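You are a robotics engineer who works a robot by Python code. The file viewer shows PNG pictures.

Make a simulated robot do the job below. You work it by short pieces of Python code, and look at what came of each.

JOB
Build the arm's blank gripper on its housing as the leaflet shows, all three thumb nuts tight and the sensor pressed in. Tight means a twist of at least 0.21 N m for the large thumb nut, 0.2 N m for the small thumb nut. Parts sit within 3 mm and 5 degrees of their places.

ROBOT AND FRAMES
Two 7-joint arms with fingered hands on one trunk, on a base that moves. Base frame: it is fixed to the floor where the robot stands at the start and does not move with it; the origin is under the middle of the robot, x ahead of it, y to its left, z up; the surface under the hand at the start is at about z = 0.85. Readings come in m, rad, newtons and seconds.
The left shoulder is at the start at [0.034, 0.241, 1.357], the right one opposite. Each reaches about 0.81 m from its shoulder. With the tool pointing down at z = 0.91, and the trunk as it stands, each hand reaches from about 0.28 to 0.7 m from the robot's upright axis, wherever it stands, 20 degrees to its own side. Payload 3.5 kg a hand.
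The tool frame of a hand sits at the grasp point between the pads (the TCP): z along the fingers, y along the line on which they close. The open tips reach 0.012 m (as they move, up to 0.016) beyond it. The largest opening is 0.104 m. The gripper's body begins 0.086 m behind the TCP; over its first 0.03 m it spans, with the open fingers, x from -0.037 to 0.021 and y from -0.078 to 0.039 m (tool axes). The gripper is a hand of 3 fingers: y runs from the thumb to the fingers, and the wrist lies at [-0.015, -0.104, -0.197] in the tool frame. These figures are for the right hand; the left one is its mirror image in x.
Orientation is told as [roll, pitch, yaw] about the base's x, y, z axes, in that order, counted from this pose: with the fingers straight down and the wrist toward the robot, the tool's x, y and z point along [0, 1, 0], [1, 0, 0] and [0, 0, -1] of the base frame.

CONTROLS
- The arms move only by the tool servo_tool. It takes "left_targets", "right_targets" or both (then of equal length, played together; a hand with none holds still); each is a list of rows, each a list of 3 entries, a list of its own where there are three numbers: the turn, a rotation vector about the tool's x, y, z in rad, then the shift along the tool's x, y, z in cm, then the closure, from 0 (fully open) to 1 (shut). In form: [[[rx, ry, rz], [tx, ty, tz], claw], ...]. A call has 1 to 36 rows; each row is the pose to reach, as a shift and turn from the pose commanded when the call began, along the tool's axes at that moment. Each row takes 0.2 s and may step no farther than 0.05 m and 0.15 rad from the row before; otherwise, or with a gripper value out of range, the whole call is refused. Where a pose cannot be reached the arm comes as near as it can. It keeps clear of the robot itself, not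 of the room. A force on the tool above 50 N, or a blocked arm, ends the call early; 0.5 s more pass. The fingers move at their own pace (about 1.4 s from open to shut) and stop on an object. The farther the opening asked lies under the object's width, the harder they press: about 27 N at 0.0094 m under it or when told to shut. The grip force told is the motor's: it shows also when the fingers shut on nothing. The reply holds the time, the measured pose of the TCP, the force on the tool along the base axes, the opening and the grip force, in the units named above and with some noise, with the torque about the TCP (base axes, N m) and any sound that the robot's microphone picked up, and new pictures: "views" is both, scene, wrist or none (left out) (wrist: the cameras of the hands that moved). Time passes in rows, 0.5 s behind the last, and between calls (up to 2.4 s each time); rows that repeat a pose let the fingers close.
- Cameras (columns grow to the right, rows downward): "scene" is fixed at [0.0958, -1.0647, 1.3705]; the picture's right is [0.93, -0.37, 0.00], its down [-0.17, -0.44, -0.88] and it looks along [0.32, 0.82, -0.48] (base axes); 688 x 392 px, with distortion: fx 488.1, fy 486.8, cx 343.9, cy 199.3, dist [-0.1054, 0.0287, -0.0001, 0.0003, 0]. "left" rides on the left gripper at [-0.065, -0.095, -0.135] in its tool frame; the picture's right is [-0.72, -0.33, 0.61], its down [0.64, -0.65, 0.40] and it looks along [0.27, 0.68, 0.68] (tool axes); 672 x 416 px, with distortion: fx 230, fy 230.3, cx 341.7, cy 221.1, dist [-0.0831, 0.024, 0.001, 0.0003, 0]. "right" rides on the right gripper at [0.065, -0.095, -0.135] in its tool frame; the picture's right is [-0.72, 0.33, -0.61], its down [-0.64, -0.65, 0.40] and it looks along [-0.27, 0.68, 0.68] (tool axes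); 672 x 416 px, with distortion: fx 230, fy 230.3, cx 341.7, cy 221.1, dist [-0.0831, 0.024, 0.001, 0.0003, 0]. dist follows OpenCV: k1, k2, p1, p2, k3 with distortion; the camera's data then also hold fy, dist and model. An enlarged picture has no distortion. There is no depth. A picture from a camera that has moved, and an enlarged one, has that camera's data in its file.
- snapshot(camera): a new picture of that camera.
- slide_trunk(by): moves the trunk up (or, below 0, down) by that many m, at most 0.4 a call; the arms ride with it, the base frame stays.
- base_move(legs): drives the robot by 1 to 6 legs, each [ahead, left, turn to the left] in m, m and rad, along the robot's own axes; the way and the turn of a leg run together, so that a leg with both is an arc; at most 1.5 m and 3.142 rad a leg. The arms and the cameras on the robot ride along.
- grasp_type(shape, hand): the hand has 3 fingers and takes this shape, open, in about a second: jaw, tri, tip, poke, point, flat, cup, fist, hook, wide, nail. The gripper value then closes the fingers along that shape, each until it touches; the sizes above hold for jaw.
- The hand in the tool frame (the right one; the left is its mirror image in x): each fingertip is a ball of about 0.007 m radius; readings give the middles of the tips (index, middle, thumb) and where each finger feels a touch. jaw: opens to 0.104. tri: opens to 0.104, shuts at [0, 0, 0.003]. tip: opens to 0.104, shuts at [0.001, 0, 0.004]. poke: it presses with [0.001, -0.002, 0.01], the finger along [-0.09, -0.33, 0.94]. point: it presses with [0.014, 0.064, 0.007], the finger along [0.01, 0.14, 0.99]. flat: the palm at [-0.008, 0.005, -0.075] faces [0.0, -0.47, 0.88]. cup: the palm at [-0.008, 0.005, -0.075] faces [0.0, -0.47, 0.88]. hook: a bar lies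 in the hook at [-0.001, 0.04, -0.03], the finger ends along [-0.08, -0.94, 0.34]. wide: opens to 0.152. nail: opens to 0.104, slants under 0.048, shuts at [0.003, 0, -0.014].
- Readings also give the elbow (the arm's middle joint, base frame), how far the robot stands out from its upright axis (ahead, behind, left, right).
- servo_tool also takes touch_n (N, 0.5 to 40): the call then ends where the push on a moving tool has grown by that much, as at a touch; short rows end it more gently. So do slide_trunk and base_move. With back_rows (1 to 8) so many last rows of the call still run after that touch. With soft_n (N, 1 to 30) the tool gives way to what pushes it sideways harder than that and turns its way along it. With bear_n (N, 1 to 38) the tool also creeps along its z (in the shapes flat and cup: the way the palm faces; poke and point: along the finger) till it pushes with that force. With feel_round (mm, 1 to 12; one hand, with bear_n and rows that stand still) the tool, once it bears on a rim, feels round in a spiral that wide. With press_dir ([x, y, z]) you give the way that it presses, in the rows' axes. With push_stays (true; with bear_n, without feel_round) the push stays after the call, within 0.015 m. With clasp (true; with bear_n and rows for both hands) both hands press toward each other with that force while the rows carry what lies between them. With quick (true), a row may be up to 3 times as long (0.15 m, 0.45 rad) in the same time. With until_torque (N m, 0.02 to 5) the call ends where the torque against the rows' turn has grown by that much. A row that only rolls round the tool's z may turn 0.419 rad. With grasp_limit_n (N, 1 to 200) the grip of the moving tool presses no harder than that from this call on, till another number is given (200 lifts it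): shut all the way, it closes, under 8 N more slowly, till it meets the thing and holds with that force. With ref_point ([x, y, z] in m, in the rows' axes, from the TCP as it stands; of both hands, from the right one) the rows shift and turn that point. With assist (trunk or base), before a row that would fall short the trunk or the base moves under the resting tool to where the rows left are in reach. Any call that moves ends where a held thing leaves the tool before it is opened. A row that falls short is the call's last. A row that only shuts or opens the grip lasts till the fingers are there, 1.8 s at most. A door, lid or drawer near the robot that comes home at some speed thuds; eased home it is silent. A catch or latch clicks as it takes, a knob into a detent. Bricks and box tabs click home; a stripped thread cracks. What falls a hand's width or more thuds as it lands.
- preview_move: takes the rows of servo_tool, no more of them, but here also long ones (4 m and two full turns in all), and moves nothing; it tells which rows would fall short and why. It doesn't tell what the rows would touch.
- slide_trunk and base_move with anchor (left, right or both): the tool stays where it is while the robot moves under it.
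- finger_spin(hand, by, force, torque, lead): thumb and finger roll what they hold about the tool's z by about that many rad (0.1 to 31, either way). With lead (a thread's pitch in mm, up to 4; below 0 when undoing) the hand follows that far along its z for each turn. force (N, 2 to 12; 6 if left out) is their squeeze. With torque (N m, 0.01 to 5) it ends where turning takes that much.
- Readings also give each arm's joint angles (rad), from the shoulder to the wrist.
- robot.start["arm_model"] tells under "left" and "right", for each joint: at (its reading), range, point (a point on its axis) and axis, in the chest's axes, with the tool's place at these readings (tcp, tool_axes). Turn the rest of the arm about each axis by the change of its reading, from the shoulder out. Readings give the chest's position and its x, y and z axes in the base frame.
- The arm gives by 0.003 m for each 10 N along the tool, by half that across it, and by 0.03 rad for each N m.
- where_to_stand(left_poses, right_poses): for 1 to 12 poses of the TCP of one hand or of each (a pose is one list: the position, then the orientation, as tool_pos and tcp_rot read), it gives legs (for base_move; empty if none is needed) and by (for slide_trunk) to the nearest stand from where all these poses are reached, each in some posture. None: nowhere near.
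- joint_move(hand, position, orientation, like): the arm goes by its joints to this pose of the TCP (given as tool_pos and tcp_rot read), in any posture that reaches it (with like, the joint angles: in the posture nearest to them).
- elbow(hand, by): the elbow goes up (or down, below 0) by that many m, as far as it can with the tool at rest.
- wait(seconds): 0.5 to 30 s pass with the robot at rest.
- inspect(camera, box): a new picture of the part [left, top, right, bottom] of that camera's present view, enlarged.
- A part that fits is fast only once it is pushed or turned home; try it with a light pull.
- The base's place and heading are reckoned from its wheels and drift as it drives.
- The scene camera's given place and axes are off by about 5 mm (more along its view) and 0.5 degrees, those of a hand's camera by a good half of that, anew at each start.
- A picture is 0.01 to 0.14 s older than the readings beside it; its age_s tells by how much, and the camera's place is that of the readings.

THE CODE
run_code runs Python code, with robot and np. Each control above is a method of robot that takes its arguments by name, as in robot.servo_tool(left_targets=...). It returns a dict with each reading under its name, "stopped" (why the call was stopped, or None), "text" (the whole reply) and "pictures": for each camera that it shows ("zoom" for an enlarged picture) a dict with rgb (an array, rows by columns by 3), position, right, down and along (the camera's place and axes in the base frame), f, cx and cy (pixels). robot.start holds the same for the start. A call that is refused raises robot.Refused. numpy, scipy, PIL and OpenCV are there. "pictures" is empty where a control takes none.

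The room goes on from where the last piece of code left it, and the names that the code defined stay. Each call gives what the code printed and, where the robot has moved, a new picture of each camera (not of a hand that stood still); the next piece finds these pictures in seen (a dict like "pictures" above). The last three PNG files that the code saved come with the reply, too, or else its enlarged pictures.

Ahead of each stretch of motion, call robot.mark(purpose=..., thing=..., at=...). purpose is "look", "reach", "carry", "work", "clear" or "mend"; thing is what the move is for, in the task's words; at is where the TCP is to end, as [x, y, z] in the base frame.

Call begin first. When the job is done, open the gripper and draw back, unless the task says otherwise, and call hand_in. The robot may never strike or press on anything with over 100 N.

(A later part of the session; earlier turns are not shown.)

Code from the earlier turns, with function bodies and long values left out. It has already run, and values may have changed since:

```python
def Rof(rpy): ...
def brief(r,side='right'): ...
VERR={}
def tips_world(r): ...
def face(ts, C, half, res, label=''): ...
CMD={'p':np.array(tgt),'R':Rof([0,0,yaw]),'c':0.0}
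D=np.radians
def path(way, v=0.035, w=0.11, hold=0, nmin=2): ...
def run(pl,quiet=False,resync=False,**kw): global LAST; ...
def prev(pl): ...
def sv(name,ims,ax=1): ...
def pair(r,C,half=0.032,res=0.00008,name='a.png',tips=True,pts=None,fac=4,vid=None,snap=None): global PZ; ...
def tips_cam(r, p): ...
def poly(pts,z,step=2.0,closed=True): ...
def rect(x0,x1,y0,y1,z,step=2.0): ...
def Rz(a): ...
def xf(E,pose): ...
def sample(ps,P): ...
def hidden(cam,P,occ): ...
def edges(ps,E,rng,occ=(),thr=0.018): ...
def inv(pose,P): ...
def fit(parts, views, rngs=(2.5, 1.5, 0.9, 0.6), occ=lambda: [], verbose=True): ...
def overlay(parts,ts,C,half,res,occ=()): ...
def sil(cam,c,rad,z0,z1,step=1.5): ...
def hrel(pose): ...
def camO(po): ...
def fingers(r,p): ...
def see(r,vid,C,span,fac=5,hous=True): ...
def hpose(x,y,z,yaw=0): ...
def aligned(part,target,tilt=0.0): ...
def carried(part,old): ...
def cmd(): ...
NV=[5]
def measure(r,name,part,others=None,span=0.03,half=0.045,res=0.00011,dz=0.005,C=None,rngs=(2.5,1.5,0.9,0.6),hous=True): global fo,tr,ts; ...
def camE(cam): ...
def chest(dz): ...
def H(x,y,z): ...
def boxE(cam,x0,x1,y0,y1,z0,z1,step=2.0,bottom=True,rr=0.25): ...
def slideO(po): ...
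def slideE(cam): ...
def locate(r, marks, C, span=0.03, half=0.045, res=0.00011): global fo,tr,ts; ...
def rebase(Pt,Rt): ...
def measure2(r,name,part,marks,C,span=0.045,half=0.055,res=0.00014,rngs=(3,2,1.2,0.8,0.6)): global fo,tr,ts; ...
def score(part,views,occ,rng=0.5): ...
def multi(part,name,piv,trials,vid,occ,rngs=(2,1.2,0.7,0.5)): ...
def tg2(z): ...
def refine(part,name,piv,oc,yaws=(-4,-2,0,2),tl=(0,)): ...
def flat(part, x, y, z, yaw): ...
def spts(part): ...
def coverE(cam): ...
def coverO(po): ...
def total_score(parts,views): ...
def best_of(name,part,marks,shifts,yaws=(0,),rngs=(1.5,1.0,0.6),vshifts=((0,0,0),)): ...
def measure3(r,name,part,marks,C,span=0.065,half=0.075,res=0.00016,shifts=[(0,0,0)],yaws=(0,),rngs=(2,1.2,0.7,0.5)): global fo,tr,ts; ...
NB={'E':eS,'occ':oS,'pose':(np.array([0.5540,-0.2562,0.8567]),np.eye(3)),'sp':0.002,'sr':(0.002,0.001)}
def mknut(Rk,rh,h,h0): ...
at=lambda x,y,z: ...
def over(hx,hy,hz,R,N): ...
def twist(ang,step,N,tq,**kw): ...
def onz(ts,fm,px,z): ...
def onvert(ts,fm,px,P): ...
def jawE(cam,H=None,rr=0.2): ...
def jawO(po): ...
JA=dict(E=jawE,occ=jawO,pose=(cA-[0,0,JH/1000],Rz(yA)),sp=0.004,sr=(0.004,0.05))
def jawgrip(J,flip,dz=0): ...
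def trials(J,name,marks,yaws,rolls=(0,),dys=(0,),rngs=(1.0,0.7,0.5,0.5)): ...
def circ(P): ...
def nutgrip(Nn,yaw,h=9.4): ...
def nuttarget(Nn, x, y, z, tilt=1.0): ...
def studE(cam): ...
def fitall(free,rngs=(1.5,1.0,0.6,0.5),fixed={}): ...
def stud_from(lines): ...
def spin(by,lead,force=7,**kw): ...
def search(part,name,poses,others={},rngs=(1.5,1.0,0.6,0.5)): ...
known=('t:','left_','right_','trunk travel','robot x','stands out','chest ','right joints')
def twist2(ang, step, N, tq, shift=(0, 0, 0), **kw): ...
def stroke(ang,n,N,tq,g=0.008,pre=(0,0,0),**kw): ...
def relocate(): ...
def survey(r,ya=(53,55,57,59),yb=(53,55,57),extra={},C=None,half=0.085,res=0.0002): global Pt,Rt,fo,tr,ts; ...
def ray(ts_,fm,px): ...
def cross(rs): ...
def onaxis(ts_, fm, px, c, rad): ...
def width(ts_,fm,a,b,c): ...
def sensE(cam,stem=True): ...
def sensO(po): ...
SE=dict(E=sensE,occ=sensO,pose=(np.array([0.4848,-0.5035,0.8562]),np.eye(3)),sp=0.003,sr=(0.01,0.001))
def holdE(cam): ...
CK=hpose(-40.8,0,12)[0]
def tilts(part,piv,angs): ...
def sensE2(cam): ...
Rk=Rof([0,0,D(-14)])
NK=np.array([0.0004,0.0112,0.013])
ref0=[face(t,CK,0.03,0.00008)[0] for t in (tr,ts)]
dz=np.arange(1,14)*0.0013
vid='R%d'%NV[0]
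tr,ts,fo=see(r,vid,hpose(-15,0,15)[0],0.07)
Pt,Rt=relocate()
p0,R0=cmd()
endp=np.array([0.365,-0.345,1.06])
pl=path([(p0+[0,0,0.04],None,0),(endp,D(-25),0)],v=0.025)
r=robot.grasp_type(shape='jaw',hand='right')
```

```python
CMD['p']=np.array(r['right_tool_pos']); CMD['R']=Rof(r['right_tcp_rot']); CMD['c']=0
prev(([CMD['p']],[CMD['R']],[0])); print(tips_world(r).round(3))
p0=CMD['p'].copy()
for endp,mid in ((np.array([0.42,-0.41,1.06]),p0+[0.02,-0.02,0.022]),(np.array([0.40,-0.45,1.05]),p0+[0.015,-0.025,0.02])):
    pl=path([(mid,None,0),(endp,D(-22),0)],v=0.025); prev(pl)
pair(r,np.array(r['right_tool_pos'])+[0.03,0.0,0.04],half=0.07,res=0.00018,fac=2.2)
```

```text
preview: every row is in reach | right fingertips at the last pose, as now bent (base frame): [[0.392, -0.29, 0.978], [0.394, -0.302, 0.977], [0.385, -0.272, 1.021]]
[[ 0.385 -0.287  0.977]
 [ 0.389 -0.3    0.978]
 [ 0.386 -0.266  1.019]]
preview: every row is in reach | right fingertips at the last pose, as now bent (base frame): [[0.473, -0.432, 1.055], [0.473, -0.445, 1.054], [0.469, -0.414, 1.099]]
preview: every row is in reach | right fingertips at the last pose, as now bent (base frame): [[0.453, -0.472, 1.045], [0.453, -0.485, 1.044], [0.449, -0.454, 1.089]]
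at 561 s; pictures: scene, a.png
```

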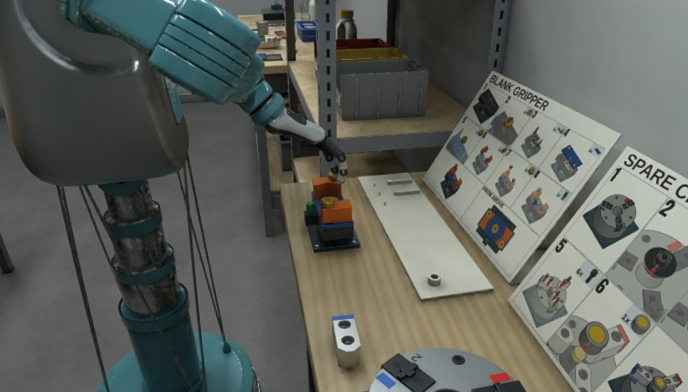

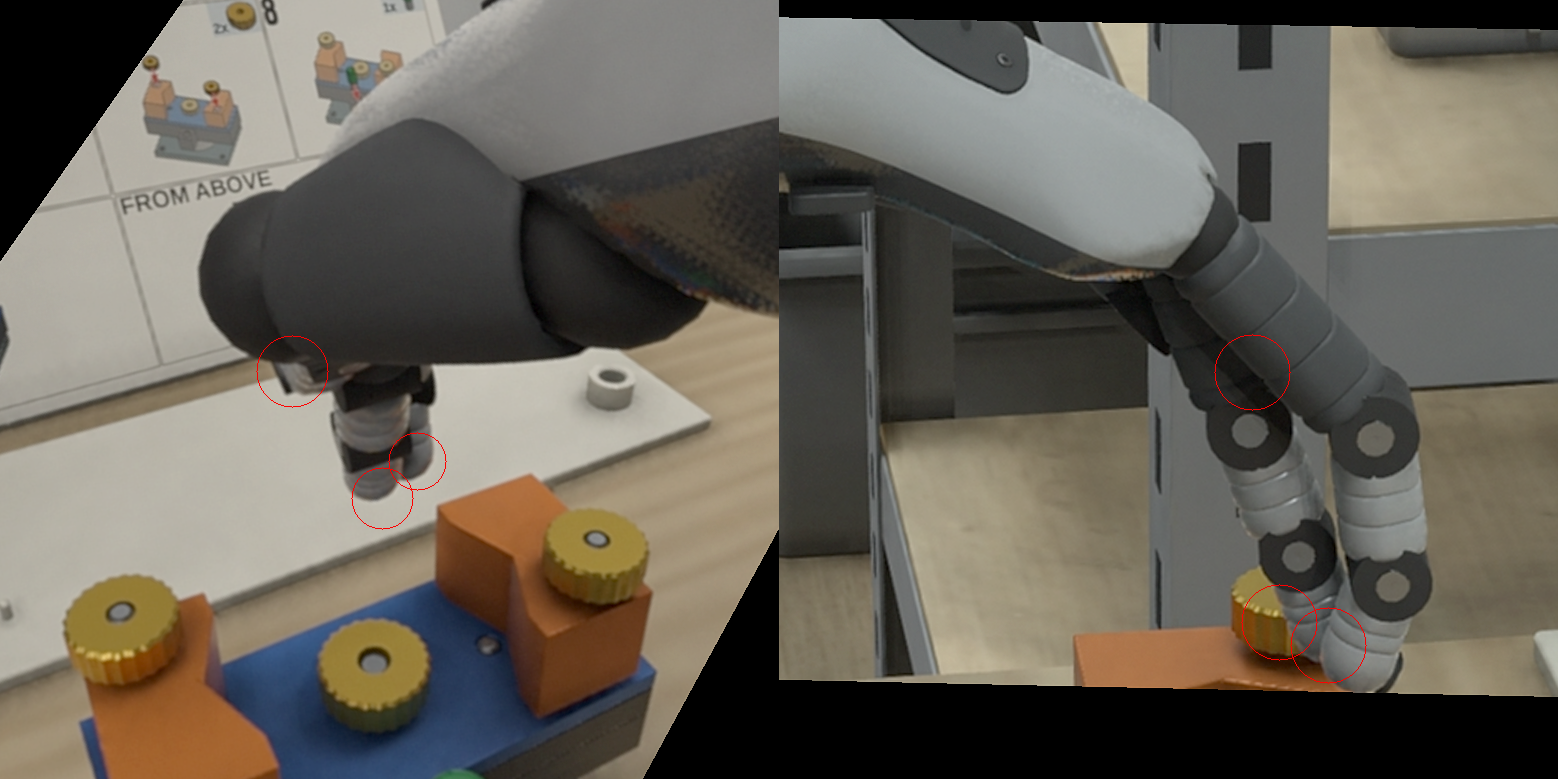

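```python
endp=np.array([0.42,-0.41,1.06])
robot.mark(purpose='clear',thing='blank gripper',at=[float(x) for x in endp])
r=run(path([(p0+[0.02,-0.02,0.022],None,0),(endp,D(-22),0)],v=0.025))
if r['right_fingertips'][2][1]>0:
    robot.mark(purpose='mend',thing='right hand',at=[float(x) for x in endp])
    r=robot.grasp_type(shape='flat',hand='right'); brief(r); print(r['right_fingertips'])
    r=robot.wait(seconds=0.5); print(r['right_fingertips'])
    r=robot.grasp_type(shape='jaw',hand='right'); brief(r); print(r['right_fingertips'])
```

```text
t 563.4 stop None | pos [0.4222, -0.4109, 1.0574] rot [  0.11   0.   -21.94] F [0.8, 0.4, 0.9] M [0.03, 0.0, 0.01] gap 0.0461 gf 0.0
    right_fingertips: [[-0.0022, 0.0573, 0.0016], [-0.0114, 0.0601, 0.004], [0.0143, 0.0456, -0.0407]] | right_joint angles: [1.555, 1.497, -1.717, 2.182, 0.815, -1.134, 1.274] | right joints allow a turn about the tool's z of: [1.92, -3.84] | chest position: [0.0199, -0.001, 1.3161]
    rows 10 meas-cmd mm [ 2.2 -0.9 -2.6]
t 564.5 stop None | pos [0.4221, -0.4104, 1.057] rot [  0.11   0.   -21.94] F [-0.2, -0.5, -0.6] M [0.01, 0.01, -0.01] gap 0.0001 gf 0.0
[[0.0112, 0.0933, -0.0214], [-0.0109, 0.1029, -0.0162], [0.0467, 0.0526, -0.0443]]
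[[0.0112, 0.0933, -0.0214], [-0.0114, 0.1056, -0.0181], [0.0407, 0.0554, -0.0456]]
t 565.9 stop None | pos [0.4221, -0.4105, 1.057] rot [  0.11   0.   -21.94] F [0.0, 0.1, 0.5] M [0.01, 0.01, 0.0] gap 0.0974 gf 0.0
[[0.006, 0.0613, 0.0019], [-0.011, 0.0597, 0.0048], [0.0116, -0.0509, 0.0036]]
at 566 s; pictures: scene, right
```

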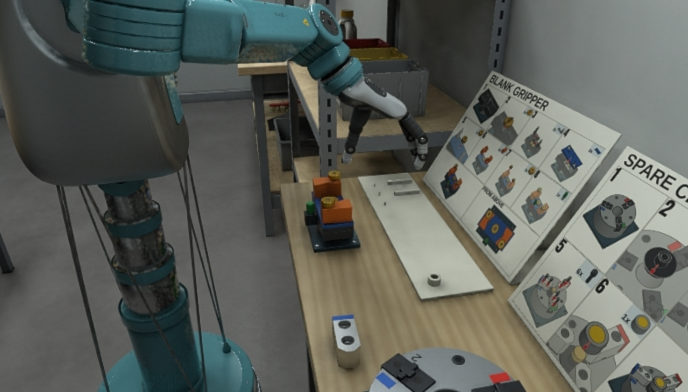

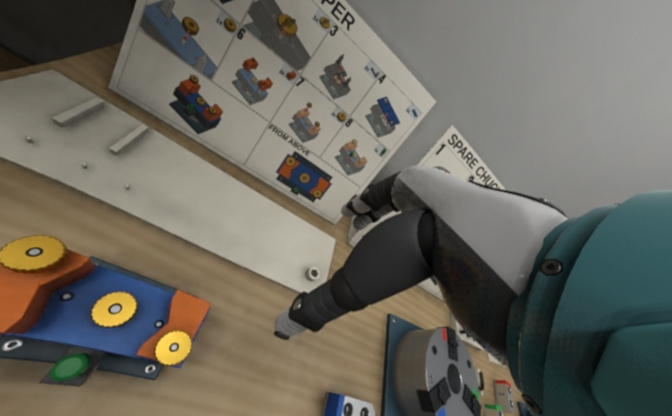

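```python
SE['sr']=(0.01,0.001); SE['pose']=hpose(-41,0,-21.8); JA['pose']=hpose(-16.9,-52.7,8.2,-2)
survey(r,ya=(52,53,54),yb=(54,55,56),extra=dict(se=SE),C=hpose(-5,0,20)[0],half=0.08,res=0.0002)
now=robot.snapshot(camera='scene')['pictures']['scene']['rgb']; st=robot.start['pictures']['scene']['rgb']
dif=np.clip(np.abs(now.astype(int)-st.astype(int))*3,0,255).astype(np.uint8)
sv('b.png',[st,dif])
```

```text
nb score 0.80 [-15.34 -53.7   36.58] [-1.36  1.54 10.33]
ja score 0.60 [-16.29 -53.81   8.69] [ 0.24  1.79 -0.71]
na score 0.83 [16.07 54.48 36.67] [-1.19  0.96 10.33]
jb score 0.58 [15.99 55.05  7.23] [  1.02  -0.77 178.31]
  R95/h n=80 in=71; R95/cov n=164 in=141; R95/nl n=97 in=78; R95/ja n=83 in=60; R95/jb n=80 in=69; R95/na n=84 in=76; R95/nb n=83 in=66; R95/se n=31 in=21; S0/ja n=123 in=80; S0/jb n=104 in=66; S0/na n=103 in=97; S0/nb n=98 in=87; S0/se n=79 in=66
  view R95 err mm [-1.31 -0.33 -1.73] mrad [-1.6 -3.6 -2.2]
ja [-16.29 -53.84   8.63] [ 0.17  1.68 -0.6 ]
jb [15.98 54.96  7.25] [  1.01  -1.08 178.17]
na [16.04 54.47 36.66] [-1.29  0.44 10.33]
nb [-15.29 -53.64  36.57] [-1.34  1.08 10.33]
se [-40.78  -0.06 -21.55] [ 0.75 -0.27 -0.  ]
at 574 s; pictures: a.png, b.png
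```

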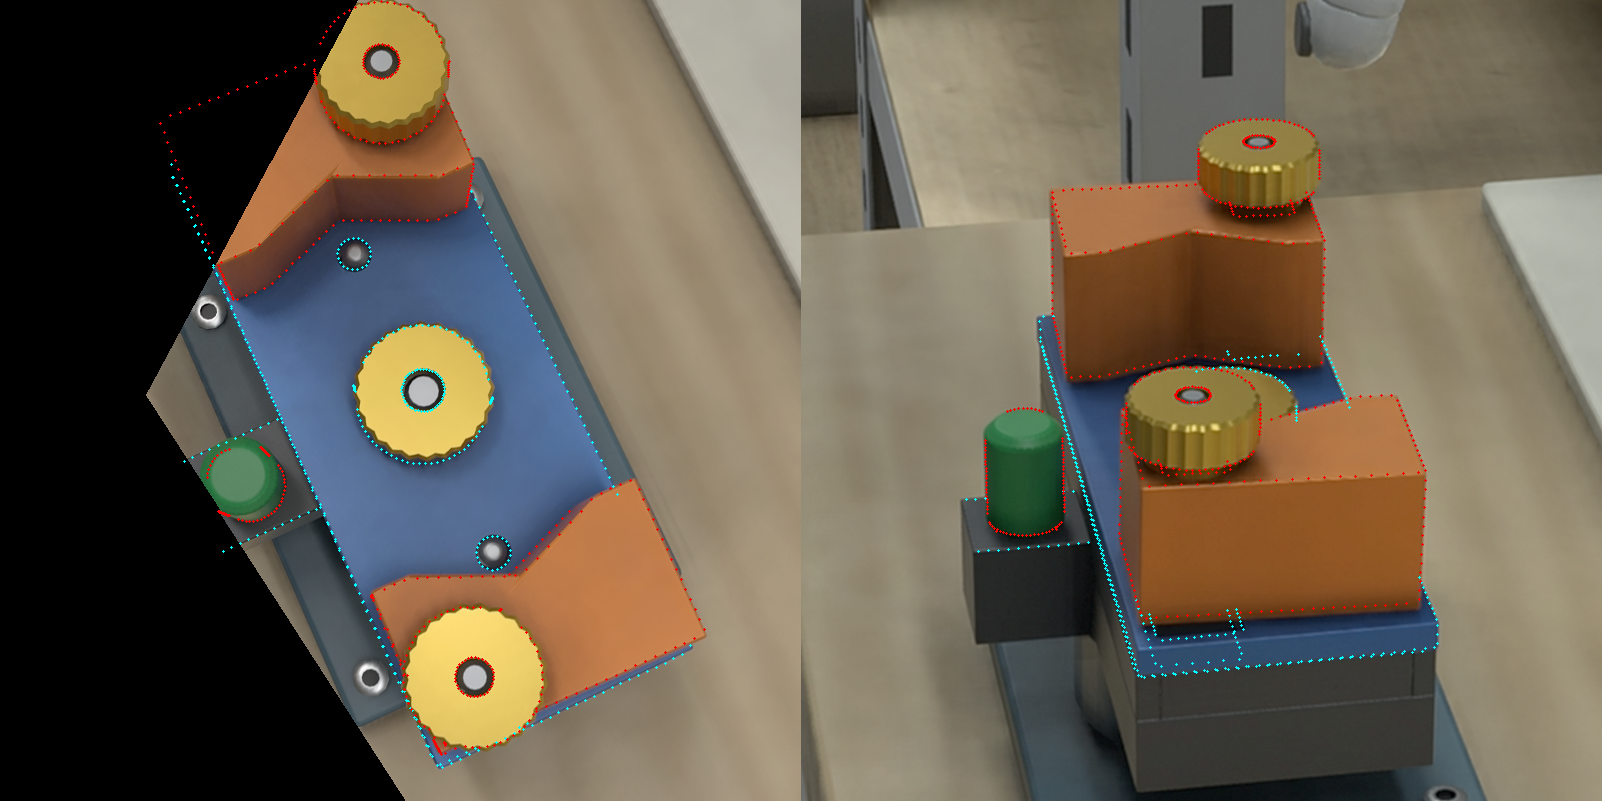

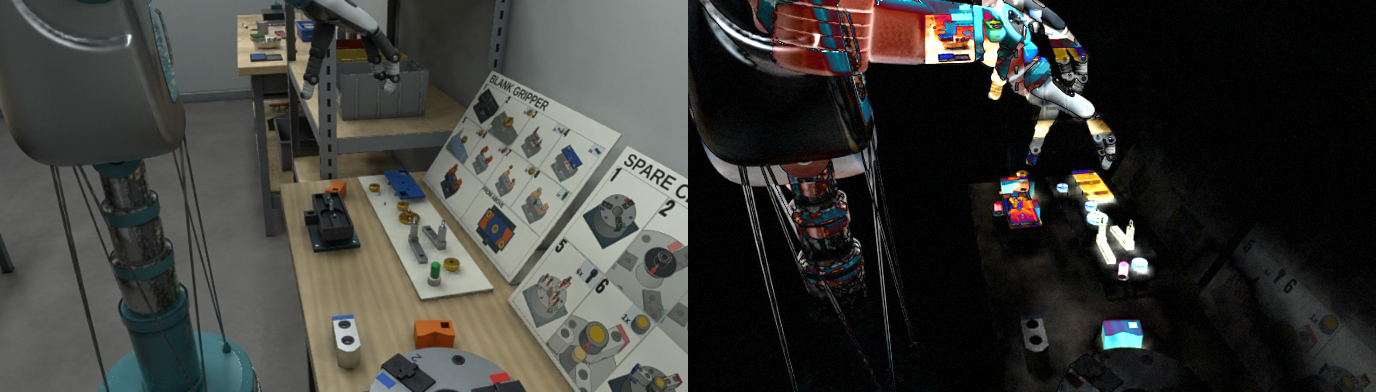

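Request:
hand_in()

```text
Handed in.
```

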